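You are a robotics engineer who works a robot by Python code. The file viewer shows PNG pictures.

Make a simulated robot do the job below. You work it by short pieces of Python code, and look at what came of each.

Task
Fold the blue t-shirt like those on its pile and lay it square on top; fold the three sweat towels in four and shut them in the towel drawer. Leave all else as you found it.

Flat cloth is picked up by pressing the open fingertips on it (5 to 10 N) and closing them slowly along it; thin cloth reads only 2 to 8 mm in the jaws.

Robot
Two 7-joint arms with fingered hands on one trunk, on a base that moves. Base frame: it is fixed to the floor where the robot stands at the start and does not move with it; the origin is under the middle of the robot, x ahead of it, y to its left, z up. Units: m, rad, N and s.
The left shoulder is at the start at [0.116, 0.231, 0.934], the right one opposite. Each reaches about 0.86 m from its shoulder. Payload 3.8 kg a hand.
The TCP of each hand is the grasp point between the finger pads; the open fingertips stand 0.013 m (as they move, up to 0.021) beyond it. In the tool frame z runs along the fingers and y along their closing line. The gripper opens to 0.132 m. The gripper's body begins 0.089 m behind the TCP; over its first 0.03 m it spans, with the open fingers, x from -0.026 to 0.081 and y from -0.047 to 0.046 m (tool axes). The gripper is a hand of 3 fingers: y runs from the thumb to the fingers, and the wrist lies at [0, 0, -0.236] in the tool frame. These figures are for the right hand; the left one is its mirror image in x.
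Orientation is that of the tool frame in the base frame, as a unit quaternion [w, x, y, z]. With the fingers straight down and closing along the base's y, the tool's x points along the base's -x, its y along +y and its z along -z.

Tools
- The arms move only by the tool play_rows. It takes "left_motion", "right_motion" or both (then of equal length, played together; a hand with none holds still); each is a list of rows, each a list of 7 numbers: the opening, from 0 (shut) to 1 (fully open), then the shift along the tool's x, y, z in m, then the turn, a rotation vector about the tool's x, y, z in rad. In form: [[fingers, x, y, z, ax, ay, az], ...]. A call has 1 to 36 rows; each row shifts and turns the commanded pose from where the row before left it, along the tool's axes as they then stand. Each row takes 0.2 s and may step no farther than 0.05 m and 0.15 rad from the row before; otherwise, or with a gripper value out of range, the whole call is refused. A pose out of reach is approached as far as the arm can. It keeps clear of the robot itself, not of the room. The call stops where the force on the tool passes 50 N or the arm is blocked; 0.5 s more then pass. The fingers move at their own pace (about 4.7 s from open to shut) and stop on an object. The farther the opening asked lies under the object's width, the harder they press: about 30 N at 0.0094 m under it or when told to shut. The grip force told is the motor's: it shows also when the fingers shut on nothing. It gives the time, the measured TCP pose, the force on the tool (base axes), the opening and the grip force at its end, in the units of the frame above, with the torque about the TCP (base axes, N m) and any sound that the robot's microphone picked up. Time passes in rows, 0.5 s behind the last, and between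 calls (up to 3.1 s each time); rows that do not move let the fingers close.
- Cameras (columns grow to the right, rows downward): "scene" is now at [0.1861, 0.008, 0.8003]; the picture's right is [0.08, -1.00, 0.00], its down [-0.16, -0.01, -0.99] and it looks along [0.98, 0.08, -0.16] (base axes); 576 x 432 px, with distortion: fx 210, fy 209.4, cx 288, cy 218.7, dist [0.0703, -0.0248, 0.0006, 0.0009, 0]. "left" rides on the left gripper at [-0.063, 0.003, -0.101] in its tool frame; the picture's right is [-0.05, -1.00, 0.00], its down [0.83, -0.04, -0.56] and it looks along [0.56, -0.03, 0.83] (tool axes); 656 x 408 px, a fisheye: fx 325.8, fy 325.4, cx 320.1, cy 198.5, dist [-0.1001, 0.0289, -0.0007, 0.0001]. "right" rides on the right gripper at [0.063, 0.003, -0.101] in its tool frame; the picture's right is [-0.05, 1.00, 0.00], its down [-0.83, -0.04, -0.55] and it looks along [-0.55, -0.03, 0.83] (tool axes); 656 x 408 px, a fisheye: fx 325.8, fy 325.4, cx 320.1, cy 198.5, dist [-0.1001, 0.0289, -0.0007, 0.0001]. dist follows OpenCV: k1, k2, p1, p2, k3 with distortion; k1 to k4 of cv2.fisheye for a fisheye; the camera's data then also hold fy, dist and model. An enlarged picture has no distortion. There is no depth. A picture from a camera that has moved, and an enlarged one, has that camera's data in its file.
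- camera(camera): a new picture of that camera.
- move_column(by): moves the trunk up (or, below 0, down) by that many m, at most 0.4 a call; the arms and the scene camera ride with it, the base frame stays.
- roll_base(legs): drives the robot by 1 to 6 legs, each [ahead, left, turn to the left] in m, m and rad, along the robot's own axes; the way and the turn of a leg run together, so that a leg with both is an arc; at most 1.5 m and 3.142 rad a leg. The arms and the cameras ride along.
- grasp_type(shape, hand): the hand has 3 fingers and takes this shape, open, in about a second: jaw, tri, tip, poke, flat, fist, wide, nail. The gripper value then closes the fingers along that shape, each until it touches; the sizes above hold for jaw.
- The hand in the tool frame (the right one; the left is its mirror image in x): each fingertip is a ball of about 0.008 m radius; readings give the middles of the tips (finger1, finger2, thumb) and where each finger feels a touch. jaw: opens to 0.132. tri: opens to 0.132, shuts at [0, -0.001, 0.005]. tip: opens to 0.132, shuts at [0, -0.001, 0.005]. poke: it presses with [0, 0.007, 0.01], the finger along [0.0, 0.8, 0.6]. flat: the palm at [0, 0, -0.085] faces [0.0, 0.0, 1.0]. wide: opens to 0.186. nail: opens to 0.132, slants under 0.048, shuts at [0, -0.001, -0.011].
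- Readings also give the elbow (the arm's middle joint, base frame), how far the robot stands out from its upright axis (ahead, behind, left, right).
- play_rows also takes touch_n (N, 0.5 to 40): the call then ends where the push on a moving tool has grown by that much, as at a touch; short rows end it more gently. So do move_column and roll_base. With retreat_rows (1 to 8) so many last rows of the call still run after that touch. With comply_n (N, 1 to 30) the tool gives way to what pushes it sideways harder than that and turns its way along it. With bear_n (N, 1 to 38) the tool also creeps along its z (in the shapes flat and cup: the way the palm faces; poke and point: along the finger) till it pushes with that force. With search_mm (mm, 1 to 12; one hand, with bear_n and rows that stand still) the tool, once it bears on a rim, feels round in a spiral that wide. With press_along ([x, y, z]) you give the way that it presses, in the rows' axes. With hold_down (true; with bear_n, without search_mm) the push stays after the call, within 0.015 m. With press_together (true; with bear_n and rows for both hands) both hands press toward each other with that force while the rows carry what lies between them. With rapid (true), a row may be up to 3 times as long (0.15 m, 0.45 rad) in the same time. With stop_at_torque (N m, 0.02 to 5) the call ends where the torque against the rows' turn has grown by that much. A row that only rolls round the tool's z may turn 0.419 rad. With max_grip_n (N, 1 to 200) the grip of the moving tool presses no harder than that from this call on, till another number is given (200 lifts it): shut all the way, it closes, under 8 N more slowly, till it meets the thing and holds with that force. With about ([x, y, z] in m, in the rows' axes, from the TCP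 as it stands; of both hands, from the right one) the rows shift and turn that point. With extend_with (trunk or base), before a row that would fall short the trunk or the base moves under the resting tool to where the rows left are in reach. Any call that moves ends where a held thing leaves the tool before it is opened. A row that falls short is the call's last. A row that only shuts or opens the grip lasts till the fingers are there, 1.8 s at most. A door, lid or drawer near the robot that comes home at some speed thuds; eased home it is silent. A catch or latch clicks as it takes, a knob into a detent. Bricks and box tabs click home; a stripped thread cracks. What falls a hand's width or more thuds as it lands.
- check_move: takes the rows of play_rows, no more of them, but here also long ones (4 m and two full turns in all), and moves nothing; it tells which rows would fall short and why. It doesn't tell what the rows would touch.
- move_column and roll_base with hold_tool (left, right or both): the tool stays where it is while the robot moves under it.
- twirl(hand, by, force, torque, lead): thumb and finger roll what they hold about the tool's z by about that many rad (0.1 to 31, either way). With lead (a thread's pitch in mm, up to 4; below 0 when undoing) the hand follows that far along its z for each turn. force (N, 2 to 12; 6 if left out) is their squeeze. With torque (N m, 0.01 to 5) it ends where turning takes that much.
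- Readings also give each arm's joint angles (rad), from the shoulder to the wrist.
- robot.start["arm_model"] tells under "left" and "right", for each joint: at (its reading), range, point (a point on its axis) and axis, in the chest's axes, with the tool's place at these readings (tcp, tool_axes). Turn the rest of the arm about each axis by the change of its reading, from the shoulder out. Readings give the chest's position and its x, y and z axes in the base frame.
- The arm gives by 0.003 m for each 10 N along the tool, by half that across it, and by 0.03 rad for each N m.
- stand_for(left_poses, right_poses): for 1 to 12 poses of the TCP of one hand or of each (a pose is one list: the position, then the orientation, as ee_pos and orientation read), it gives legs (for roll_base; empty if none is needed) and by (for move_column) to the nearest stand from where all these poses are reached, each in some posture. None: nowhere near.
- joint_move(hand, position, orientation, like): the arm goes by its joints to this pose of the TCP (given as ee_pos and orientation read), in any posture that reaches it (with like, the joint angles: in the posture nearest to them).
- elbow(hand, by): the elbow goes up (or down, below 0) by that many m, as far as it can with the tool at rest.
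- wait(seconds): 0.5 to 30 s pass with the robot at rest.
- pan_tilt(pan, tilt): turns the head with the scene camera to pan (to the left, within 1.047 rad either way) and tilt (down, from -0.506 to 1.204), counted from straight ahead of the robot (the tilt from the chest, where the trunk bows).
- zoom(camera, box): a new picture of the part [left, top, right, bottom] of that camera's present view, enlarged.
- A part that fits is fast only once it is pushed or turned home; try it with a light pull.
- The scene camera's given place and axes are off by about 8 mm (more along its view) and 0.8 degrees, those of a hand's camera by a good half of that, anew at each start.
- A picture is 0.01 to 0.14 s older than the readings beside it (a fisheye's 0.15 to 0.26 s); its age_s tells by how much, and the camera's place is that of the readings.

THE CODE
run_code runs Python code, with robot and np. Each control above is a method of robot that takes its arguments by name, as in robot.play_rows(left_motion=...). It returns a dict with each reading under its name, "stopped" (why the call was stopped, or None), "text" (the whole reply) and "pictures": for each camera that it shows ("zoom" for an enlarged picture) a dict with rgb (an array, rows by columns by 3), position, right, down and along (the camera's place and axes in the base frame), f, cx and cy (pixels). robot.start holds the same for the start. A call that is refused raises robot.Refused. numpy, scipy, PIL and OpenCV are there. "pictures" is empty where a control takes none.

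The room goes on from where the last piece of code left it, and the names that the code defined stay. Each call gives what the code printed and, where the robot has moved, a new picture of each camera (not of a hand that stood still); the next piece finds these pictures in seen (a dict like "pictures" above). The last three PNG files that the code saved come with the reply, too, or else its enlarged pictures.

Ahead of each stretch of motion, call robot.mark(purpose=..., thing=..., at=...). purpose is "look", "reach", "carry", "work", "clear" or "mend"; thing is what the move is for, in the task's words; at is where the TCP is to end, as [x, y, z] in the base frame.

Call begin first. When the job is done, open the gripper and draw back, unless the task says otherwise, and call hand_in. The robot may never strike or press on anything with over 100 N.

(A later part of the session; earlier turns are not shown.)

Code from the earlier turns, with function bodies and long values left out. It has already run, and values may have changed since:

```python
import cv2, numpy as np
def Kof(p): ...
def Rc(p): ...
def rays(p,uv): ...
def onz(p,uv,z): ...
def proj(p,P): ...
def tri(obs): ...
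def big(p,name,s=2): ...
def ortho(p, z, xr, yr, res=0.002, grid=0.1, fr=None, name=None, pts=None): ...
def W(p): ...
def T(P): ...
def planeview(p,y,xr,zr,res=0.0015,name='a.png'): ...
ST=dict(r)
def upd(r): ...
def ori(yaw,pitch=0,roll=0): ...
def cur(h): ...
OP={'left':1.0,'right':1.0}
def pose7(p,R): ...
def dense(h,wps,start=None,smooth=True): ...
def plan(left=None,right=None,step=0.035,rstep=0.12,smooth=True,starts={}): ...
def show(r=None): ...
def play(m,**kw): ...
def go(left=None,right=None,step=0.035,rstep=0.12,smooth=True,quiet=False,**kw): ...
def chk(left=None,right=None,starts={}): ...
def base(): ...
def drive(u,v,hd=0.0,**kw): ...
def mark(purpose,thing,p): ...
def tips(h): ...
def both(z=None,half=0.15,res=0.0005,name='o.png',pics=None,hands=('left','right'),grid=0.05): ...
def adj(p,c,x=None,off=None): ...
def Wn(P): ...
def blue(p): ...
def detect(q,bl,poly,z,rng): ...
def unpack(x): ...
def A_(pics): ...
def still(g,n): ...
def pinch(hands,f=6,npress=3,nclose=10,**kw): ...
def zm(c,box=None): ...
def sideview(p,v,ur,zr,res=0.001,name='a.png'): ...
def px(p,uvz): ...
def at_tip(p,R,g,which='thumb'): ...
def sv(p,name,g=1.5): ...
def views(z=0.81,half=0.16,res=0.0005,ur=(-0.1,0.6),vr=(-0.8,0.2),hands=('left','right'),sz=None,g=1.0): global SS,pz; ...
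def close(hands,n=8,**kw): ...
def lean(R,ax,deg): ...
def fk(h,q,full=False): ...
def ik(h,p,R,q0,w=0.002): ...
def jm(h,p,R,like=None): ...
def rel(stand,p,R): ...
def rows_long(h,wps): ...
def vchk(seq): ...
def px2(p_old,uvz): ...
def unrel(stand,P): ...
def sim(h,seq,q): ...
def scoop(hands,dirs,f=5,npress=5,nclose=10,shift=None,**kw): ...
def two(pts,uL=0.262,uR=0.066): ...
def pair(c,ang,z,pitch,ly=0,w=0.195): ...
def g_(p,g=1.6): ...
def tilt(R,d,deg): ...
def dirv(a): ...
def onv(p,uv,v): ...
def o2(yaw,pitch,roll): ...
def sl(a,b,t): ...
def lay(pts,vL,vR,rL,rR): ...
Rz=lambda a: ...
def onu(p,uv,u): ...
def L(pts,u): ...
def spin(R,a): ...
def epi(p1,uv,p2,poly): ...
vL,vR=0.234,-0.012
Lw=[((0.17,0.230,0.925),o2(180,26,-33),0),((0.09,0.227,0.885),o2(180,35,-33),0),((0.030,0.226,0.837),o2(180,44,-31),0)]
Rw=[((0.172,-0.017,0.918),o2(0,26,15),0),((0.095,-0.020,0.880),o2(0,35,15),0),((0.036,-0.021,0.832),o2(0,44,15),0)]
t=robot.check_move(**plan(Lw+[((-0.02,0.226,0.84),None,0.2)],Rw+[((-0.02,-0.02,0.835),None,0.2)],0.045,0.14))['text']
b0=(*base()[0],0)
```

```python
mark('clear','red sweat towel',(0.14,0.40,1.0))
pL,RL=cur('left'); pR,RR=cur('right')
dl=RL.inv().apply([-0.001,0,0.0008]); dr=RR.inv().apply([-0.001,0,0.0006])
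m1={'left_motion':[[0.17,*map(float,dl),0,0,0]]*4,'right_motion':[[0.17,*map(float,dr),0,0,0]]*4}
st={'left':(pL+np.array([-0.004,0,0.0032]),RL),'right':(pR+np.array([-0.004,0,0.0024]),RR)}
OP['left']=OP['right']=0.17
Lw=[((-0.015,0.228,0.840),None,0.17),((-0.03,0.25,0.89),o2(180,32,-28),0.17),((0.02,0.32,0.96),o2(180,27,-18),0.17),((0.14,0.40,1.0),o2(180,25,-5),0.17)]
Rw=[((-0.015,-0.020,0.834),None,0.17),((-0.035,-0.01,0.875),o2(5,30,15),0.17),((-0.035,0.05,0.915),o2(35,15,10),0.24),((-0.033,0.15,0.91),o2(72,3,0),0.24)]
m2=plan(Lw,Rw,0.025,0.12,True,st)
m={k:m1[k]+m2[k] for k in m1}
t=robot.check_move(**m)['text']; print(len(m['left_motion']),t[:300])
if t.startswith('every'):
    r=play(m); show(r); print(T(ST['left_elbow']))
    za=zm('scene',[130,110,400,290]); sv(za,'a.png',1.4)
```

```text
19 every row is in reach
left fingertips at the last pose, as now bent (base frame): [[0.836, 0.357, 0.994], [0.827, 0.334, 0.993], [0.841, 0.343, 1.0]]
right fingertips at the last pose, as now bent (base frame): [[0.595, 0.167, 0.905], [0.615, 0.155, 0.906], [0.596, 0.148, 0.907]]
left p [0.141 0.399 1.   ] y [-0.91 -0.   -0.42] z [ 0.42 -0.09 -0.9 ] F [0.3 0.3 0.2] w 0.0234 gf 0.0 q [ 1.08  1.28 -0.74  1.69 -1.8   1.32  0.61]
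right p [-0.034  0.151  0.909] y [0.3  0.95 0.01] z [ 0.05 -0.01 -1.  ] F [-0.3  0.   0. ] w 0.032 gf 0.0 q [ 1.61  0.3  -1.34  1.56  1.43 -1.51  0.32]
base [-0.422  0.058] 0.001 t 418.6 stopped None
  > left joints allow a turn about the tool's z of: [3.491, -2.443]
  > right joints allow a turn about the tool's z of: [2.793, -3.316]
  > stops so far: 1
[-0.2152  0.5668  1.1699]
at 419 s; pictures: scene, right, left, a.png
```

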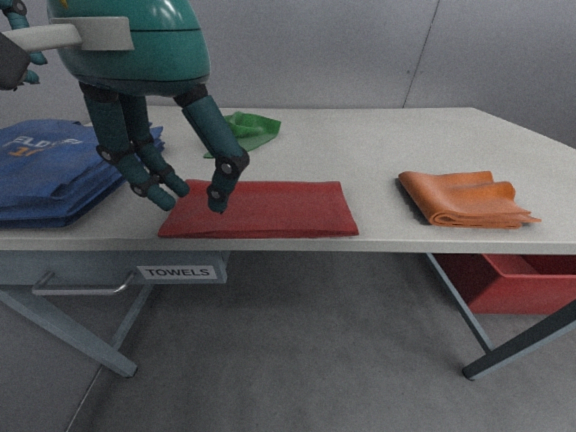

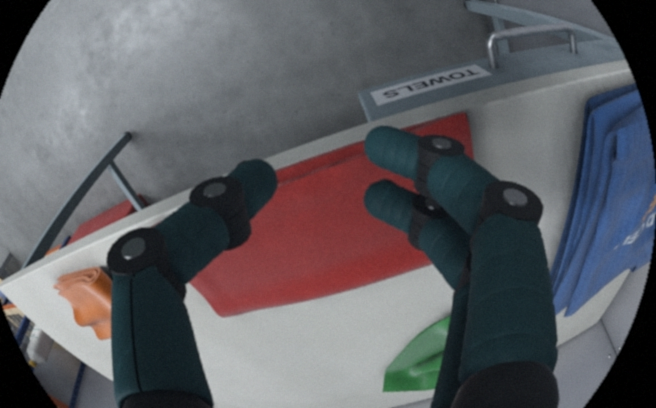

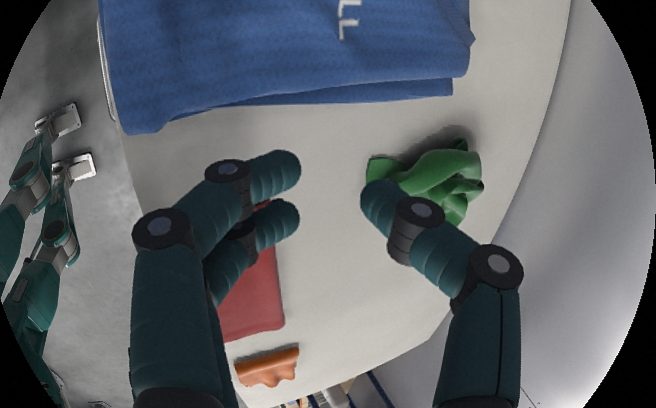

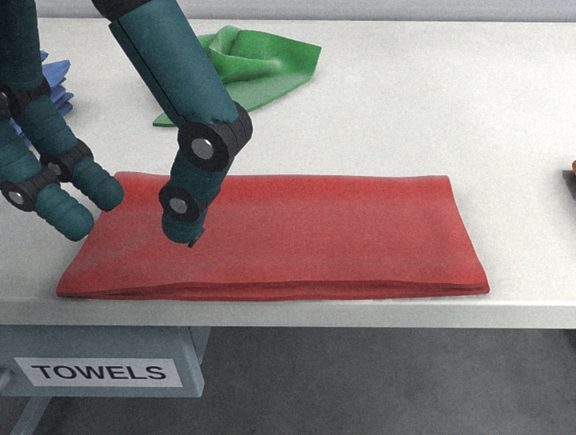

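```python
hs=zm('scene',[0,220,240,330]); sv(hs,'a.png',1.5)
hr=zm('right',[440,0,640,110]); sv(hr,'b.png',1.3)
```

```text
at 419 s; pictures: a.png, b.png
```

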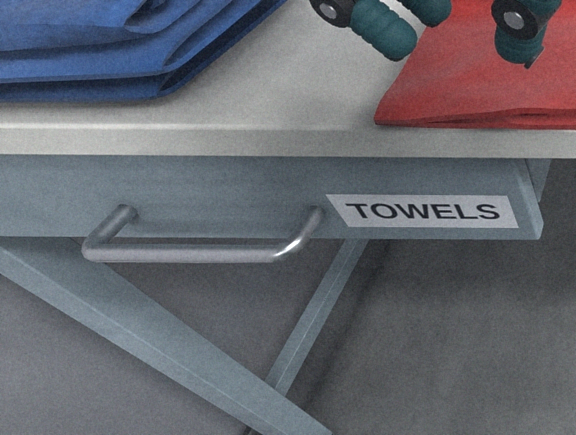

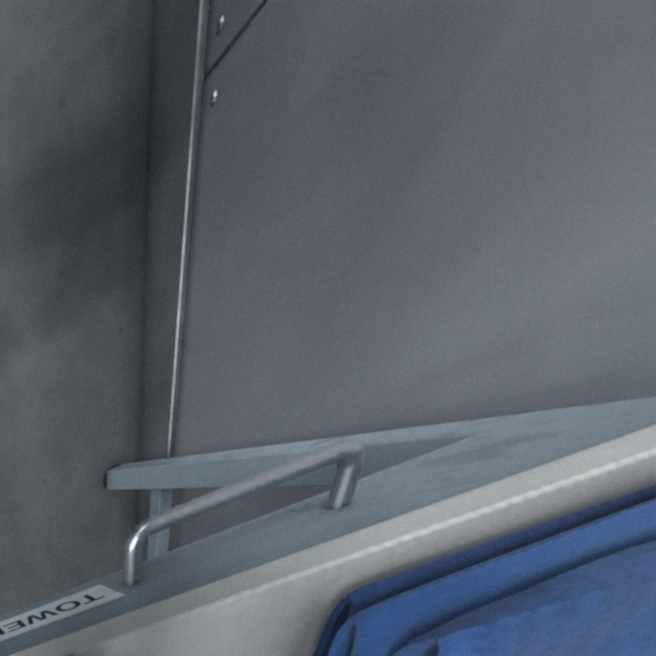

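```python
for a,b in [((127,212),(338,507)),((316,212),(130,584)),((90,250),(351,449)),((285,251),(139,531)),((326,194),(126,596))]:
    X,e=tri([(hs,a),(hr,b)]); print(np.round(T(X),3),e)
print([np.round(onu(hs,uv,0.012),3) for uv in [(535,238),(515,160),(0,236)]])
mark('reach','red sweat towel',(0.09,0.238,0.816))
r=drive(-0.30,0.08,0.0)
Rg=ori(90,0,-6)
Rw=[((0.09,0.215,0.89),ori(85,0,-4),0.24),((0.09,0.236,0.862),Rg,0.24)]
t=robot.check_move(**plan(None,Rw+[((0.09,0.238,0.81),Rg,0.24)],0.045,0.14))['text']; print(t[:300])
if t.startswith('every'):
    r=go(None,Rw,step=0.025)
    views(z=0.812,half=0.11,ur=(-0.1,0.35),vr=(-0.25,0.45),hands=('right',))
```

```text
[0.014 0.45  0.722] [array([-2.3,  0.3]), array([-2.3,  1.6])]
[0.017 0.325 0.716] [array([-1.2,  0.5]), array([-0.8,  1. ])]
[-0.021  0.439  0.731] [array([-1.6,  0.2]), array([-1.7,  1.2])]
[-0.017  0.326  0.721] [array([-4. ,  1.5]), array([-2.9,  3.2])]
[0.019 0.312 0.734] [array([-3.3,  1.5]), array([-2.4,  2.7])]
[array([0.012, 0.174, 0.69 ]), array([0.012, 0.17 , 0.777]), array([0.012, 0.553, 0.697])]
left p [0.262 0.42  0.999] y [-0.91  0.   -0.42] z [ 0.42 -0.09 -0.9 ] F [0.2 0.4 0. ] w 0.0234 gf 0.0 q [ 1.07  1.28 -0.74  1.69 -1.81  1.32  0.61]
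right p [0.087 0.172 0.908] y [0.31 0.95 0.01] z [ 0.05 -0.01 -1.  ] F [-0.2 -0.2  0. ] w 0.032 gf 0.0 q [ 1.61  0.3  -1.34  1.57  1.43 -1.51  0.32]
base [-0.302  0.082] -0.002 t 420.3 stopped None
  > stops so far: 1
every row is in reach
right fingertips at the last pose, as now bent (base frame): [[0.737, 0.23, 0.803], [0.76, 0.223, 0.803], [0.735, 0.18, 0.809]]
left p [0.262 0.42  1.   ] y [-0.91  0.   -0.42] z [ 0.42 -0.09 -0.9 ] F [ 0.  -0.1  0. ] w 0.0234 gf 0.0 q [ 1.07  1.28 -0.74  1.69 -1.8   1.32  0.61]
right p [0.09  0.236 0.863] y [ 0.    0.99 -0.11] z [-0.   -0.11 -0.99] F [0.6 0.3 0. ] w 0.032 gf 0.1 q [ 1.63 -0.02 -1.4   1.09  1.46 -1.52 -0.14]
base [-0.301  0.082] -0.002 t 421.6 stopped None
  > right joints allow a turn about the tool's z of: [3.142, -2.793]
  > stops so far: 1
at 422 s; pictures: scene, right, left, o1.png, o.png
```

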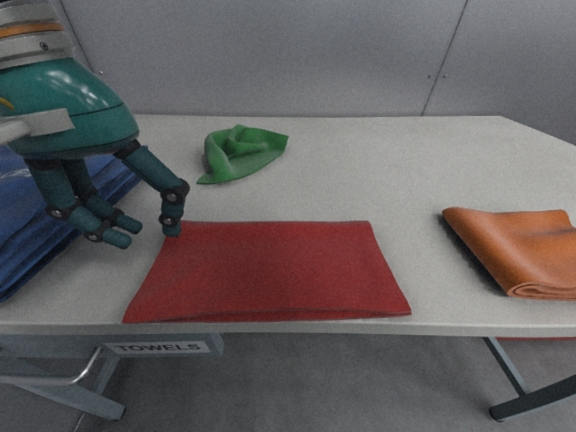

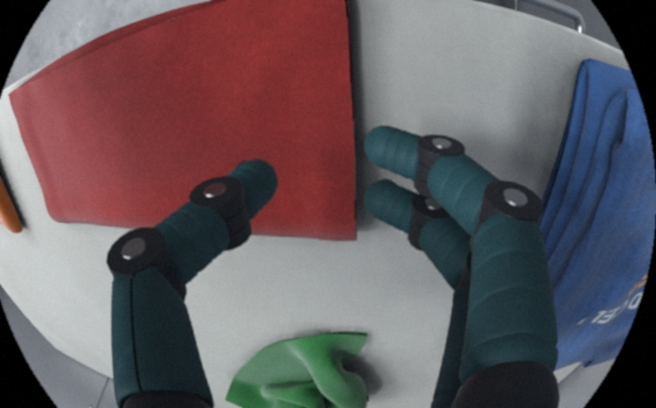

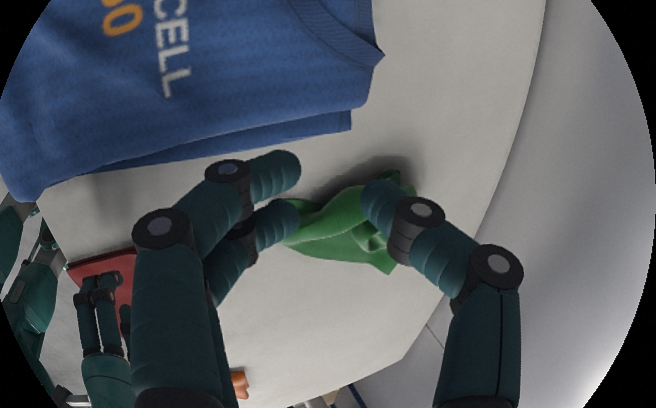

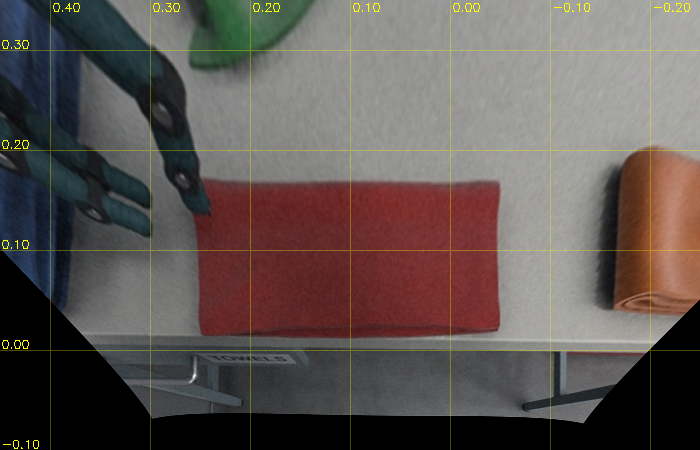

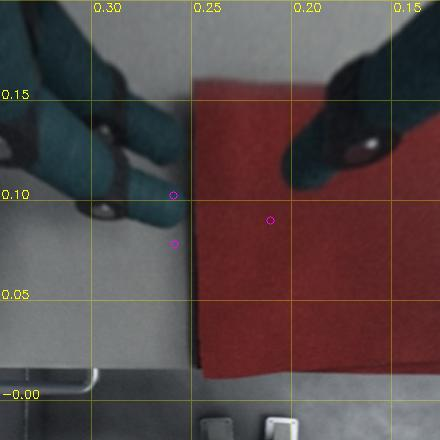

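```python
r=go(None,[((0.089,0.239,0.821),Rg,0.24)],step=0.015,quiet=True)
r=scoop(['right'],[(0,-1,0)],f=6,npress=4,nclose=9,shift=0.009,max_grip_n=18)
print(tips('right'))
z=zm('right',[220,60,460,300]); sv(z,'a.png',1.5)
z=zm('scene',[70,170,270,330]); sv(z,'b.png',1.5)
```

```text
left p [0.262 0.42  1.   ] y [-0.91  0.   -0.42] z [ 0.42 -0.09 -0.9 ] F [-0.1  0.4  0.2] w 0.0234 gf 0.1 q [ 1.07  1.28 -0.74  1.69 -1.81  1.32  0.61]
right p [0.089 0.231 0.813] y [-0.    0.99 -0.1 ] z [ 0.   -0.1  -0.99] F [0.2 2.3 6.5] w 0.0105 gf 18.0 q [ 1.54 -0.04 -1.44  1.04  1.39 -1.46 -0.17]
base [-0.301  0.082] -0.002 t 425.9 stopped None
  > left_mean force: [0.11, 0.32, 0.28]
  > right_mean force: [0.85, 2.11, 6.56]
  > right joints allow a turn about the tool's z of: [3.491, -2.793]
  > stops so far: 1
[[0.077  0.2403 0.808 ]
 [0.1011 0.2396 0.8095]
 [0.0895 0.2224 0.813 ]]
at 426 s; pictures: scene, right, a.png, b.png
```

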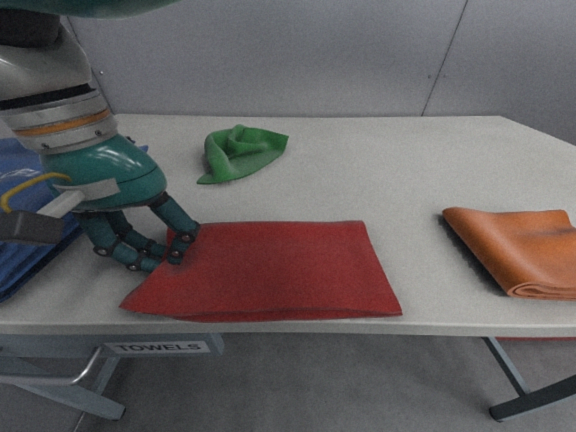

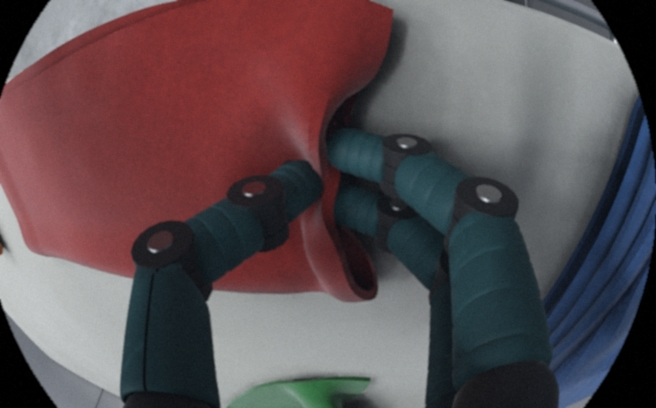

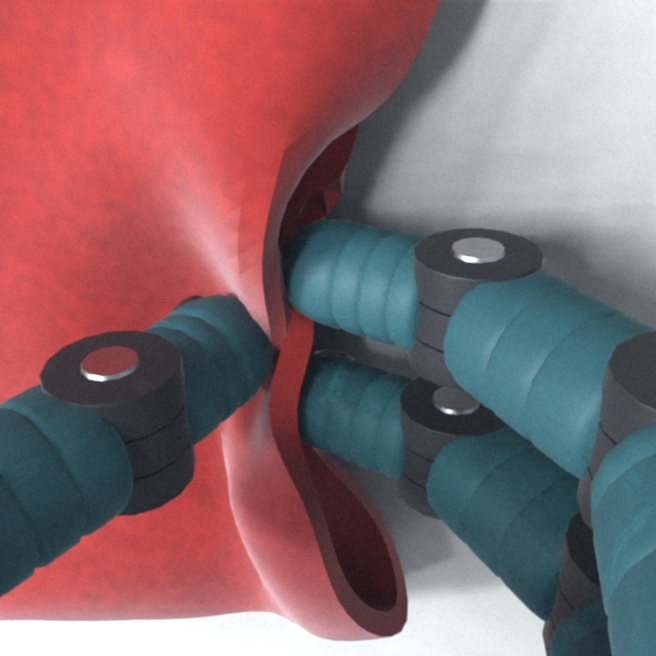

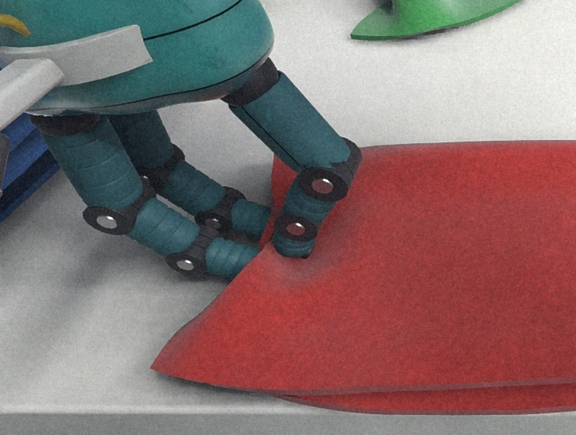

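```python
mark('work','red sweat towel',(0.089,0.15,0.897))
r=go(None,[((0.089,0.217,0.846),ori(90,0,-6),0),((0.089,0.15,0.897),ori(90,0,5),0)],step=0.015)
z=zm('scene',[130,110,430,340]); sv(z,'a.png',1.5)
ps=A_(seen)['scene']
print(T(onz(ps,(402,313),0.811)),T(onz(ps,(362,221),0.814)))
```

```text
left p [0.262 0.42  0.999] y [-0.91  0.   -0.42] z [ 0.42 -0.09 -0.9 ] F [0.3 0.2 0. ] w 0.0234 gf 0.1 q [ 1.07  1.28 -0.74  1.69 -1.8   1.32  0.61]
right p [0.089 0.148 0.895] y [0.   1.   0.08] z [-0.    0.08 -1.  ] F [ 0.1  0.4 -0.6] w 0.0074 gf 17.8 q [ 1.52  0.42 -1.31  1.64  1.43 -1.44 -0.04]
base [-0.301  0.082] -0.002 t 428.0 stopped None
  > right joints allow a turn about the tool's z of: [3.316, -2.967]
  > stops so far: 1
[[ 0.0193 -0.0366  0.811 ]] [[ 0.1607 -0.0354  0.814 ]]
at 428 s; pictures: scene, right, a.png
```

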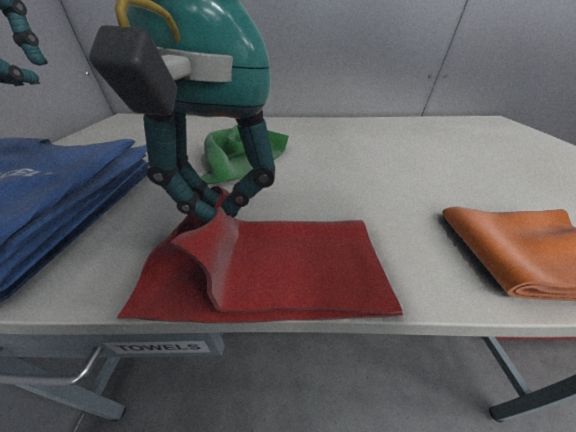

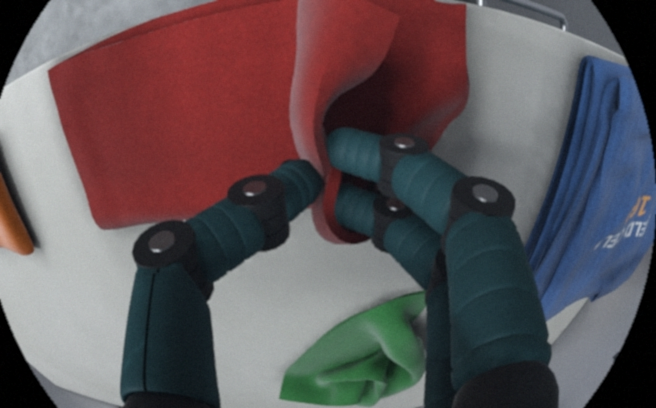

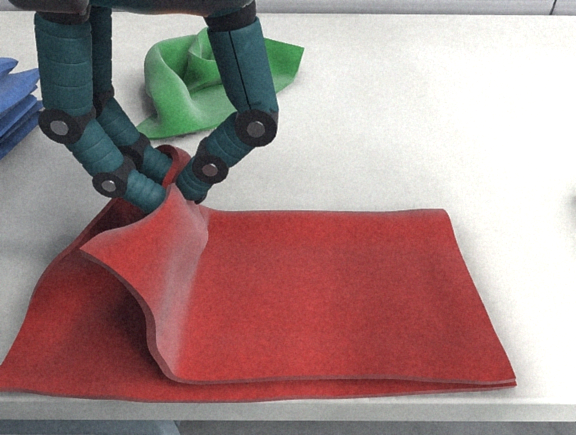

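```python
mark('mend','red sweat towel',(0.089,0.24,0.86))
Rg=ori(90,0,-8)
Rw=[((0.089,0.20,0.868),ori(90,0,-4),0),((0.089,0.236,0.830),Rg,0)]
m=plan(None,Rw,0.018,0.12)['right_motion']
m+=[[0.2,0,0,0,0,0,0]]*4
OP['right']=0.2
m+=plan(None,[((0.089,0.262,0.836),Rg,0.3),((0.089,0.262,0.865),Rg,0.34)],0.012,0.12,True,{'right':(np.array([0.089,0.236,0.830]),Rg)})['right_motion']
t=robot.check_move(right_motion=m)['text']; print(len(m),t[:300])
if t.startswith('every'):
    r=play({'right_motion':m}); show(r)
    views(z=0.812,half=0.11,ur=(-0.1,0.35),vr=(-0.25,0.45),hands=('right',))
    z=zm('scene',[70,170,270,330]); sv(z,'b.png',1.5)
else: OP['right']=0
```

```text
16 every row is in reach
right fingertips at the last pose, as now bent (base frame): [[0.74, 0.24, 0.86], [0.762, 0.232, 0.861], [0.747, 0.22, 0.865]]
left p [0.262 0.42  1.   ] y [-0.91  0.   -0.42] z [ 0.42 -0.09 -0.9 ] F [0.4 0.2 0.1] w 0.0234 gf 0.0 q [ 1.07  1.28 -0.74  1.69 -1.8   1.32  0.61]
right p [0.089 0.263 0.866] y [ 0.    0.99 -0.13] z [ 0.   -0.13 -0.99] F [ 0.1  0.3 -0.3] w 0.0437 gf 0.1 q [ 1.66 -0.15 -1.36  0.89  1.43 -1.57 -0.21]
base [-0.301  0.082] -0.002 t 432.2 stopped None
  > right joints allow a turn about the tool's z of: [3.142, -2.793]
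  > stops so far: 1
at 432 s; pictures: scene, right, o1.png, o.png, b.png
```

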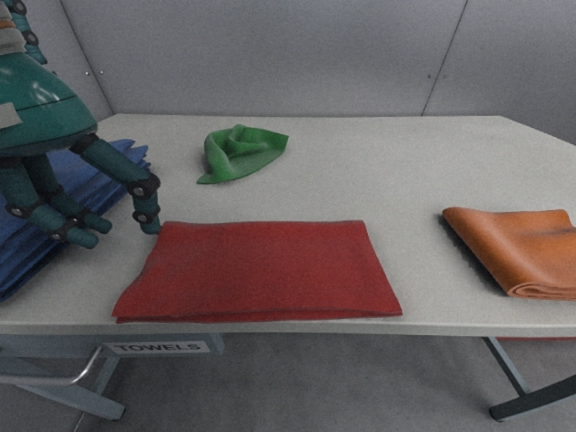

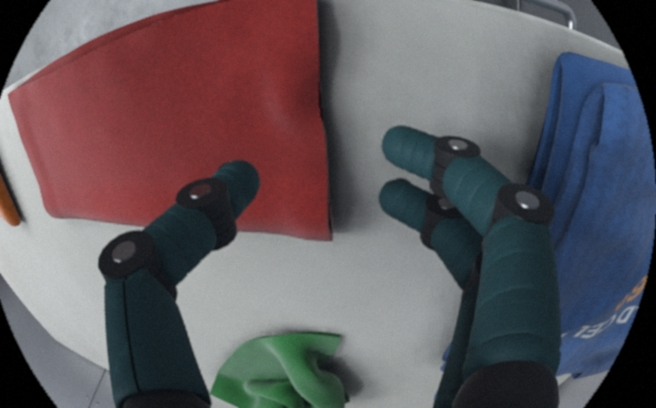

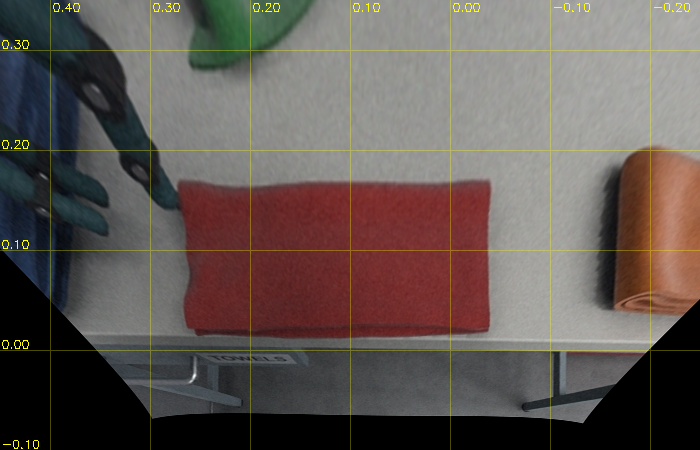

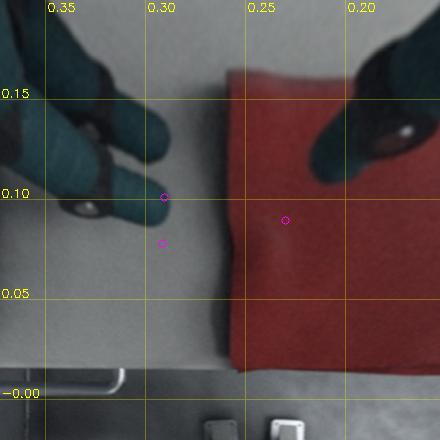

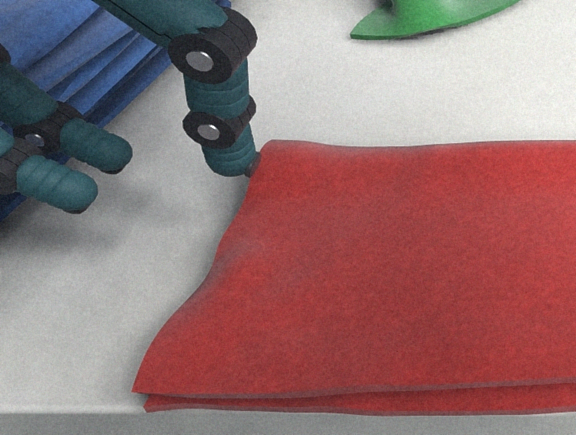

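```python
pl=A_(robot.camera(camera='left')['pictures'])['left']
c=proj(pl,W((0.085,0.258,0.81)))[0]; print(c)
z=zm('left',[int(c[0]-55),int(c[1]-55),int(c[0]+55),int(c[1]+55)]); sv(z,'a.png',1.8)
z=zm('right',[250,20,410,260]); sv(z,'b.png',1.8)
```

```text
[105.6081 251.9322]
at 432 s; pictures: a.png, b.png
```

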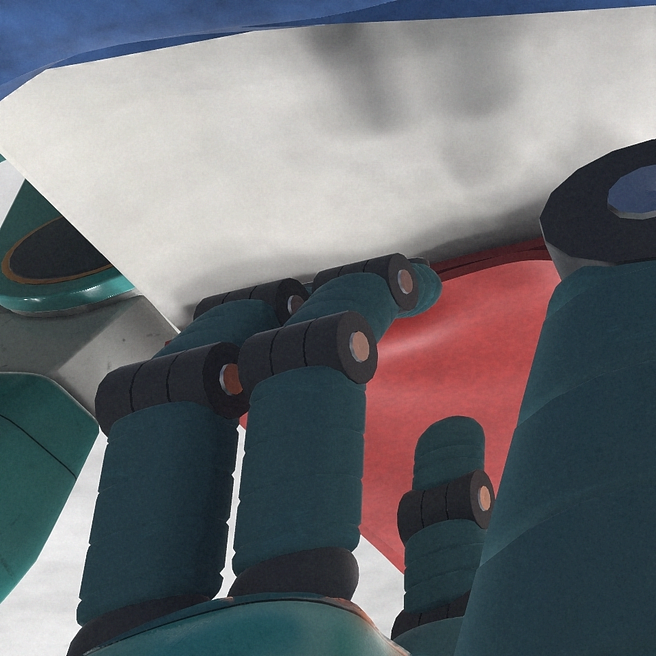

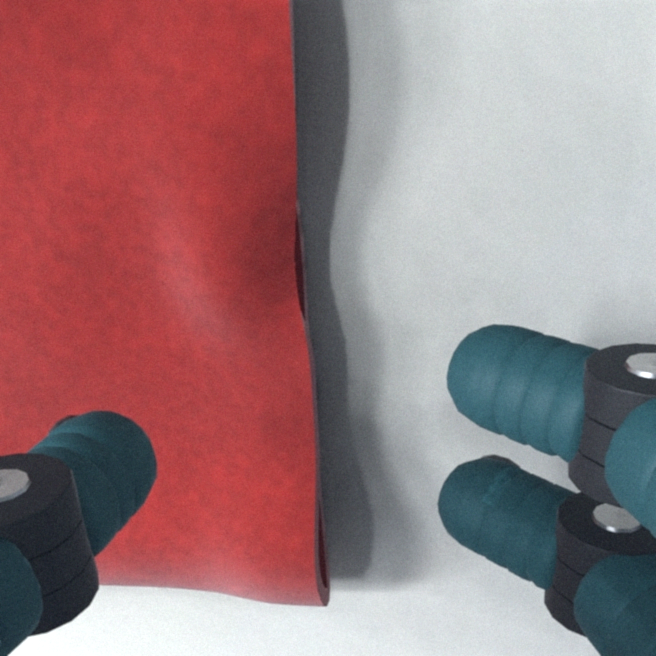

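```python
Rg=ori(90,0,-9)
mark('reach','red sweat towel',(0.093,0.24,0.815))
Rw=[((0.092,0.245,0.843),Rg,0.34),((0.093,0.2405,0.822),Rg,0.34)]
t=robot.check_move(**plan(None,Rw+[((0.093,0.2405,0.808),Rg,0.34)],0.045,0.14))['text']; print(t[:200])
if t.startswith('every'):
    r=go(None,Rw,step=0.015,quiet=True)
    r=scoop(['right'],[(0,-1,0)],f=6,npress=4,nclose=11,shift=0.018,max_grip_n=20)
    print(tips('right'))
    z=zm('right',[220,60,460,300]); sv(z,'a.png',1.6)
    z=zm('scene',[70,170,270,330]); sv(z,'b.png',1.5)
    pl=A_(robot.camera(camera='left')['pictures'])['left']
    c=proj(pl,W((0.09,0.23,0.81)))[0]
    z=zm('left',[int(c[0]-45),int(c[1]-45),int(c[0]+45),int(c[1]+45)]); sv(z,'c.png',1.8)
```

```text
every row is in reach
right fingertips at the last pose, as now bent (base frame): [[0.742, 0.236, 0.798], [0.765, 0.23, 0.797], [0.737, 0.174, 0.808]]
left p [0.262 0.42  0.999] y [-0.91  0.   -0.42] z [ 0.42 -0.09 -0.9 ] F [ 0.2 -0.   0.2] w 0.0234 gf 0.1 q [ 1.07  1.28 -0.74  1.69 -1.81  1.32  0.61]
right p [0.092 0.222 0.813] y [-0.    0.99 -0.16] z [-0.   -0.16 -0.99] F [0.3 1.9 5.6] w 0.0101 gf 19.9 q [ 1.55 -0.06 -1.45  1.    1.39 -1.5  -0.19]
base [-0.301  0.082] -0.002 t 437.2 stopped None
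  > left_mean force: [0.17, -0.04, 0.27]
  > right_mean force: [0.23, 1.85, 5.85]
  > right joints allow a turn about the tool's z of: [3.316, -2.793]
  > stops so far: 1
[[0.0807 0.2315 0.808 ]
 [0.104  0.2305 0.8084]
 [0.0918 0.2153 0.8125]]
at 437 s; pictures: scene, right, a.png, b.png, c.png
```

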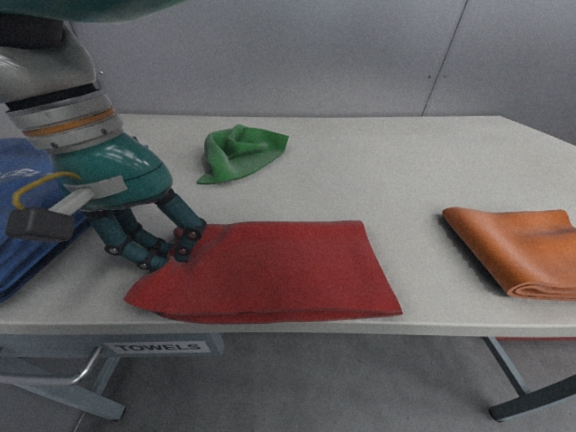

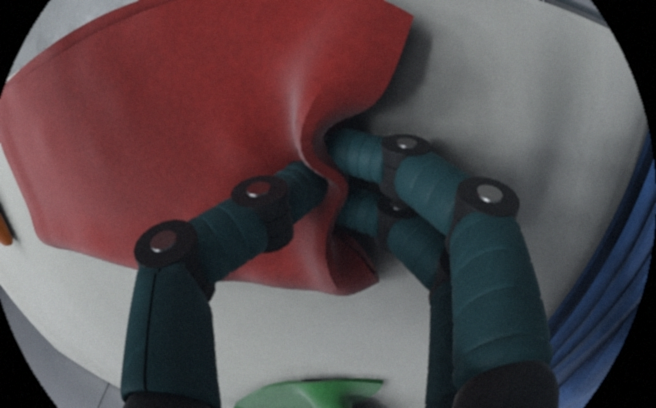

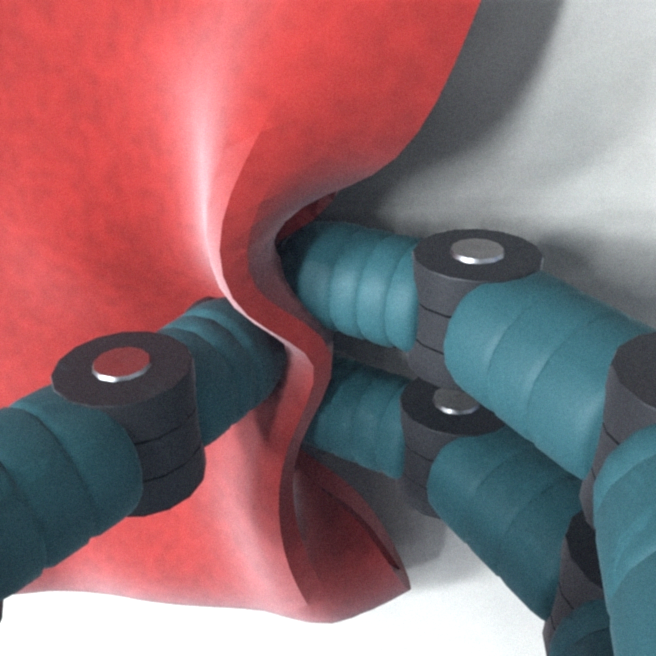

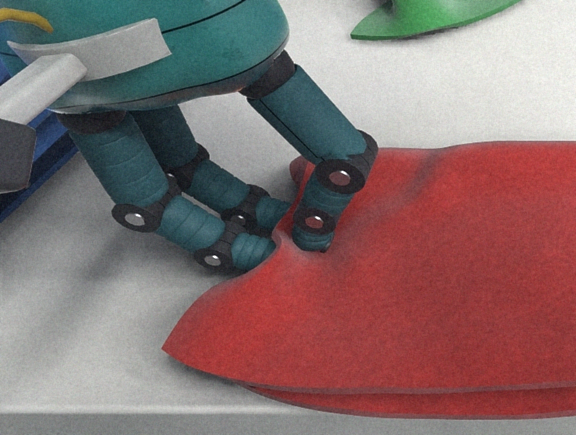

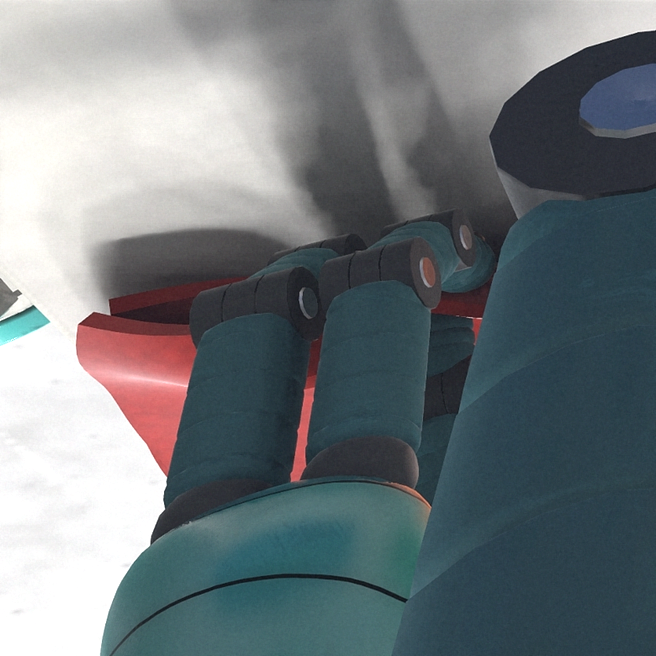

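```python
mark('work','red sweat towel',(0.092,0.195,0.862))
r=go(None,[((0.092,0.215,0.838),ori(90,0,-8),0),((0.092,0.192,0.862),ori(90,0,-4),0)],step=0.012)
z=zm('scene',[70,150,290,330]); sv(z,'b.png',1.5)
pl=A_(robot.camera(camera='left')['pictures'])['left']
c=proj(pl,W((0.09,0.21,0.83)))[0]
z=zm('left',[int(c[0]-45),int(c[1]-45),int(c[0]+45),int(c[1]+45)]); sv(z,'c.png',1.8)
```

```text
left p [0.262 0.42  1.   ] y [-0.91  0.   -0.42] z [ 0.42 -0.09 -0.9 ] F [0.2 0.4 0.2] w 0.0234 gf 0.1 q [ 1.07  1.28 -0.74  1.69 -1.8   1.32  0.61]
right p [0.093 0.191 0.86 ] y [-0.    1.   -0.07] z [-0.   -0.07 -1.  ] F [0.2 0.9 0.1] w 0.0094 gf 20.1 q [ 1.56  0.15 -1.37  1.32  1.41 -1.52 -0.1 ]
base [-0.301  0.082] -0.002 t 438.7 stopped None
  > right joints allow a turn about the tool's z of: [3.142, -2.793]
  > stops so far: 1
at 439 s; pictures: scene, right, b.png, c.png
```

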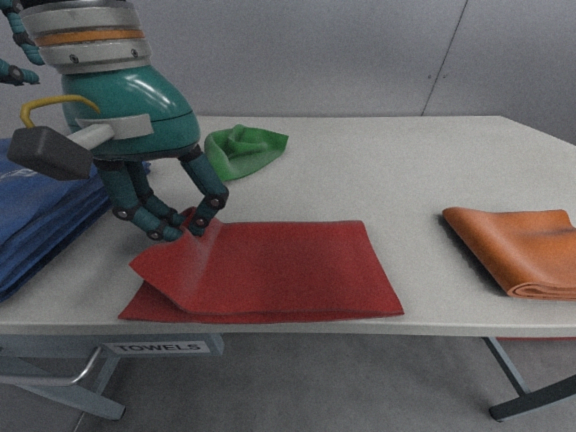

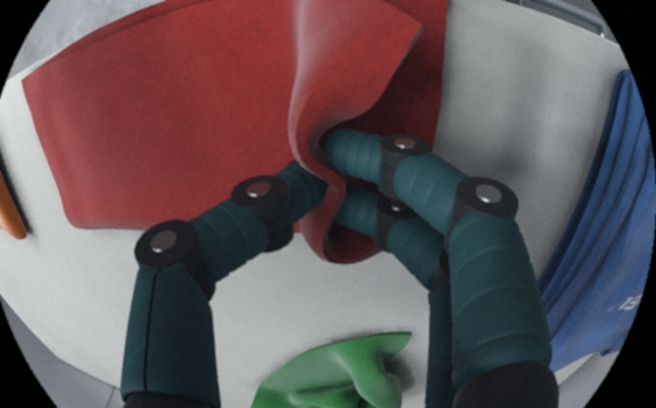

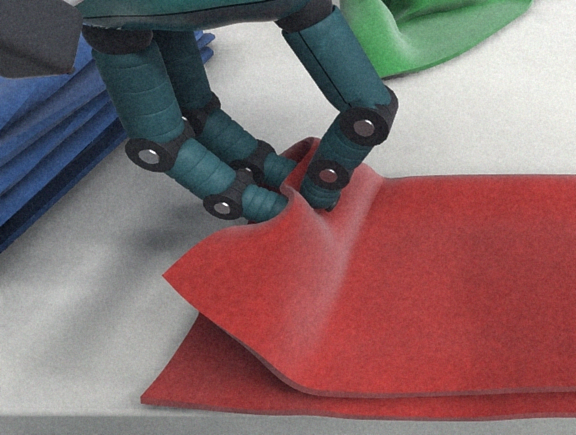

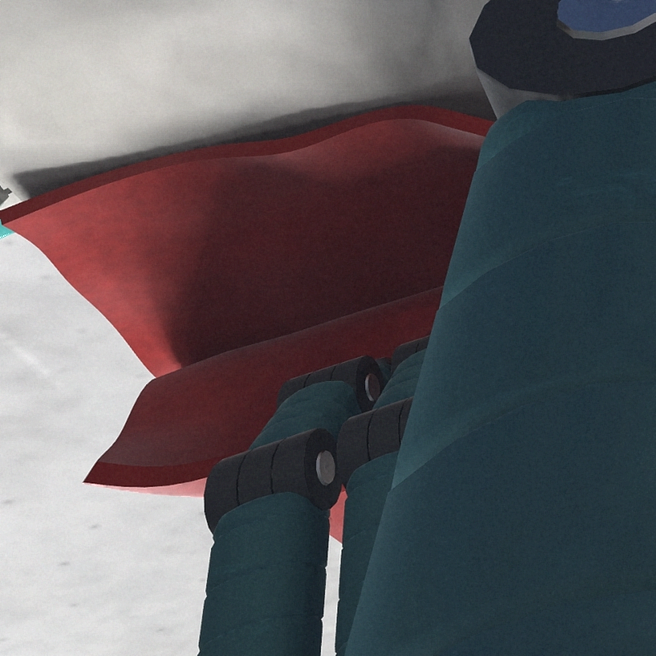

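```python
mark('mend','red sweat towel',(0.137,0.245,0.86))
Rg=ori(90,0,-8)
Rw=[((0.092,0.226,0.830),Rg,0)]
m=plan(None,Rw,0.015,0.12)['right_motion']
m+=[[0.22,0,0,0,0,0,0]]*4
OP['right']=0.22
m+=plan(None,[((0.092,0.258,0.836),Rg,0.26),((0.105,0.262,0.862),Rg,0.26),((0.135,0.247,0.862),ori(90,0,-5),0.26)],0.012,0.12,True,{'right':(np.array([0.092,0.226,0.830]),Rg)})['right_motion']
t=robot.check_move(right_motion=m)['text']; print(len(m),t[:300])
OP['right']=0.26
print(robot.check_move(**plan(None,[((0.138,0.245,0.808),ori(90,0,-5),0.26)],0.045,0.14))['text'][:300])
OP['right']=0
```

```text
16 every row is in reach
right fingertips at the last pose, as now bent (base frame): [[0.779, 0.212, 0.858], [0.802, 0.205, 0.858], [0.786, 0.194, 0.862]]
every row is in reach
right fingertips at the last pose, as now bent (base frame): [[0.782, 0.209, 0.804], [0.805, 0.203, 0.804], [0.789, 0.192, 0.808]]
at 439 s; pictures: scene
```

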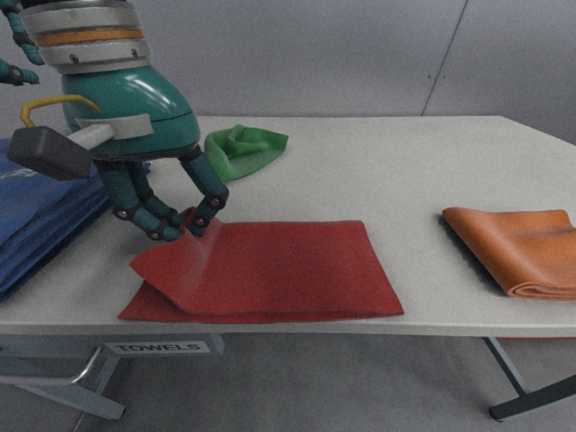

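```python
r=play({'right_motion':m}); show(r)
views(z=0.812,half=0.11,ur=(-0.1,0.35),vr=(-0.25,0.45),hands=('right',))
z=zm('scene',[70,170,270,330]); sv(z,'b.png',1.5)
```

```text
left p [0.262 0.42  0.999] y [-0.91  0.   -0.42] z [ 0.42 -0.09 -0.9 ] F [0.3 0.1 0.2] w 0.0234 gf 0.0 q [ 1.07  1.28 -0.74  1.69 -1.81  1.32  0.61]
right p [0.134 0.247 0.862] y [-0.    1.   -0.08] z [ 0.   -0.08 -1.  ] F [-0.3  0.1 -0.3] w 0.0335 gf 0.0 q [ 1.64 -0.11 -1.36  0.79  1.44 -1.5  -0.35]
base [-0.301  0.082] -0.002 t 443.0 stopped None
  > right joints allow a turn about the tool's z of: [3.316, -2.618]
  > stops so far: 1
at 443 s; pictures: scene, right, o1.png, o.png, b.png
```

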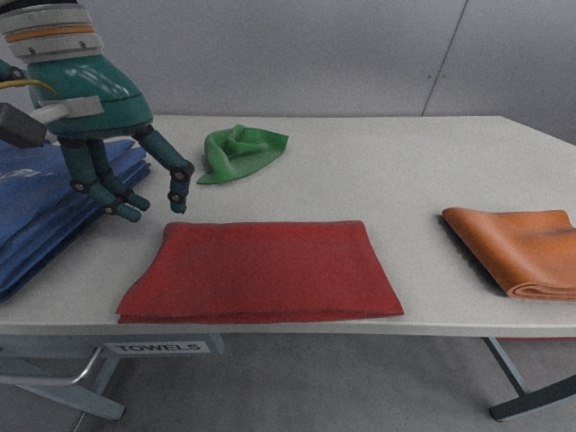

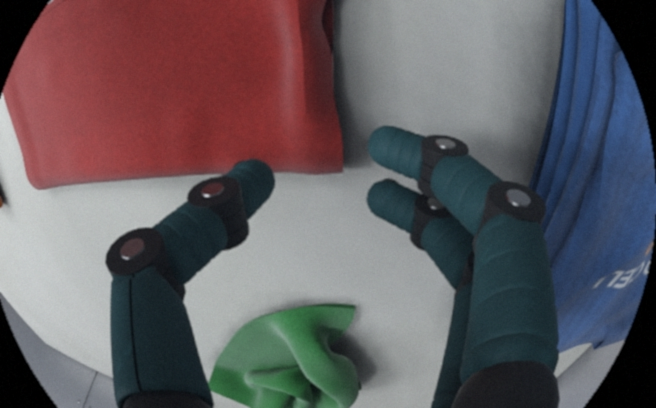

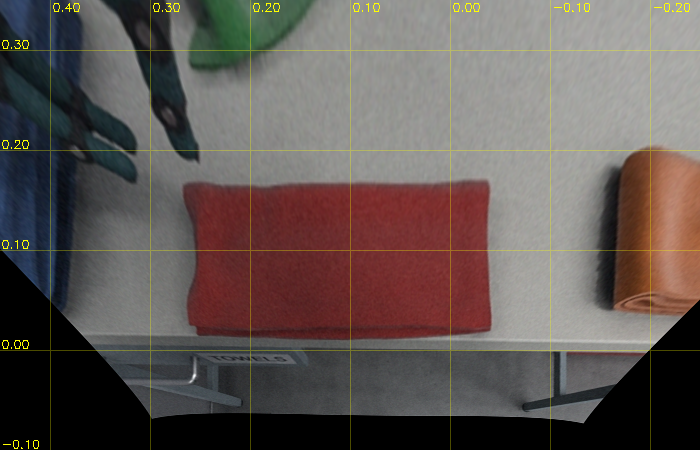

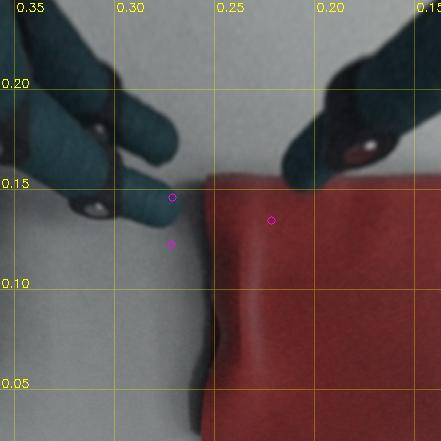

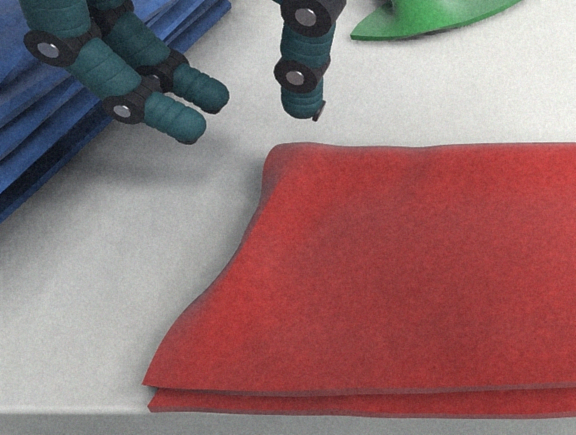

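```python
pl=A_(robot.camera(camera='left')['pictures'])['left']
c=proj(pl,W((0.085,0.25,0.81)))[0]
z=zm('left',[int(c[0]-50),int(c[1]-50),int(c[0]+50),int(c[1]+50)]); sv(z,'c.png',2.0)
z=zm('right',[250,0,410,190]); sv(z,'b.png',1.8)
```

```text
at 443 s; pictures: c.png, b.png
```

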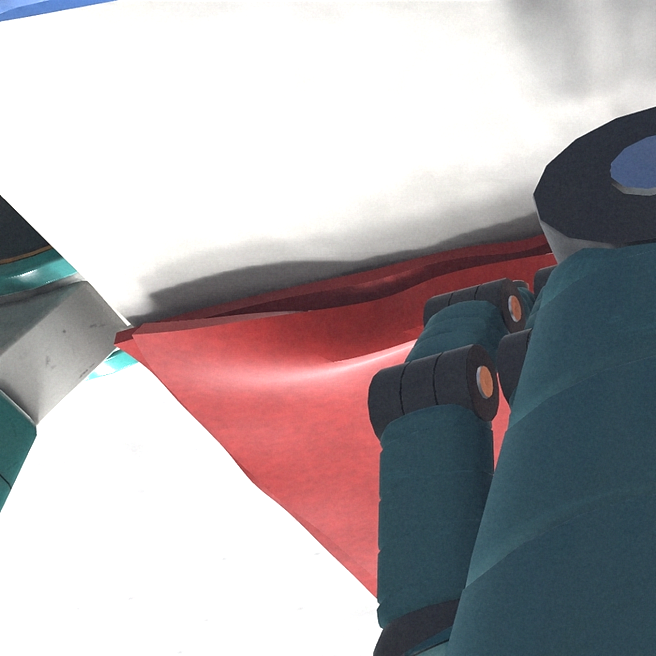

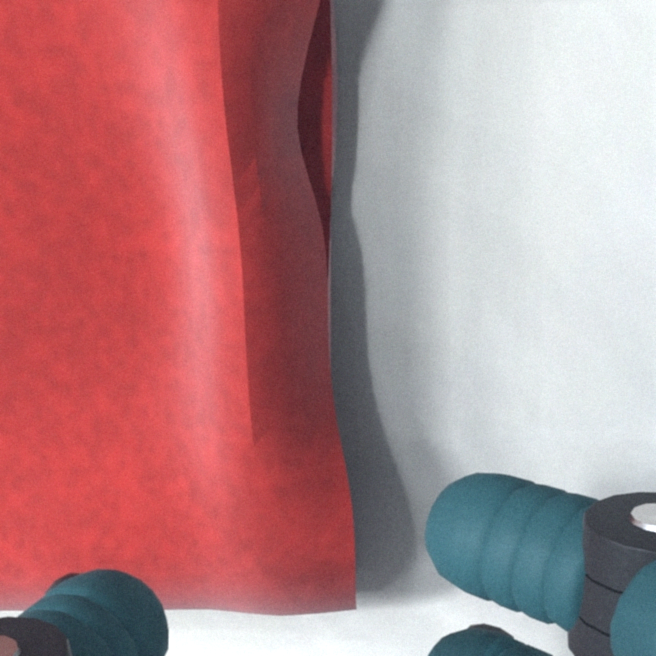

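```python
Rg=ori(90,0,-6)
mark('reach','red sweat towel',(0.135,0.243,0.815))
r=go(None,[((0.135,0.244,0.821),Rg,0.26)],step=0.015,quiet=True)
r=scoop(['right'],[(0,-1,0)],f=7,npress=4,nclose=10,shift=0.010,max_grip_n=20)
print(tips('right'))
z=zm('right',[220,60,460,300]); sv(z,'a.png',1.6)
z=zm('scene',[70,170,270,330]); sv(z,'b.png',1.5)
```

```text
left p [0.262 0.42  1.   ] y [-0.91  0.   -0.42] z [ 0.42 -0.09 -0.9 ] F [0.4 0.1 0.2] w 0.0234 gf 0.1 q [ 1.07  1.28 -0.74  1.69 -1.81  1.32  0.61]
right p [0.134 0.233 0.812] y [-0.    0.99 -0.1 ] z [-0.   -0.1  -0.99] F [0.2 2.  6. ] w 0.009 gf 20.0 q [ 1.56 -0.14 -1.4   0.73  1.39 -1.45 -0.39]
base [-0.301  0.082] -0.002 t 447.7 stopped None
  > left_mean force: [0.45, -0.09, 0.11]
  > right_mean force: [0.54, 1.98, 7.02]
  > right_touch: [[0.0131, 0.0096, 0.014], -, -]
  > right joints allow a turn about the tool's z of: [3.491, -2.618]
  > stops so far: 1
[[0.122  0.2437 0.8075]
 [0.1464 0.2424 0.807 ]
 [0.1345 0.2278 0.8136]]
at 448 s; pictures: scene, right, a.png, b.png
```

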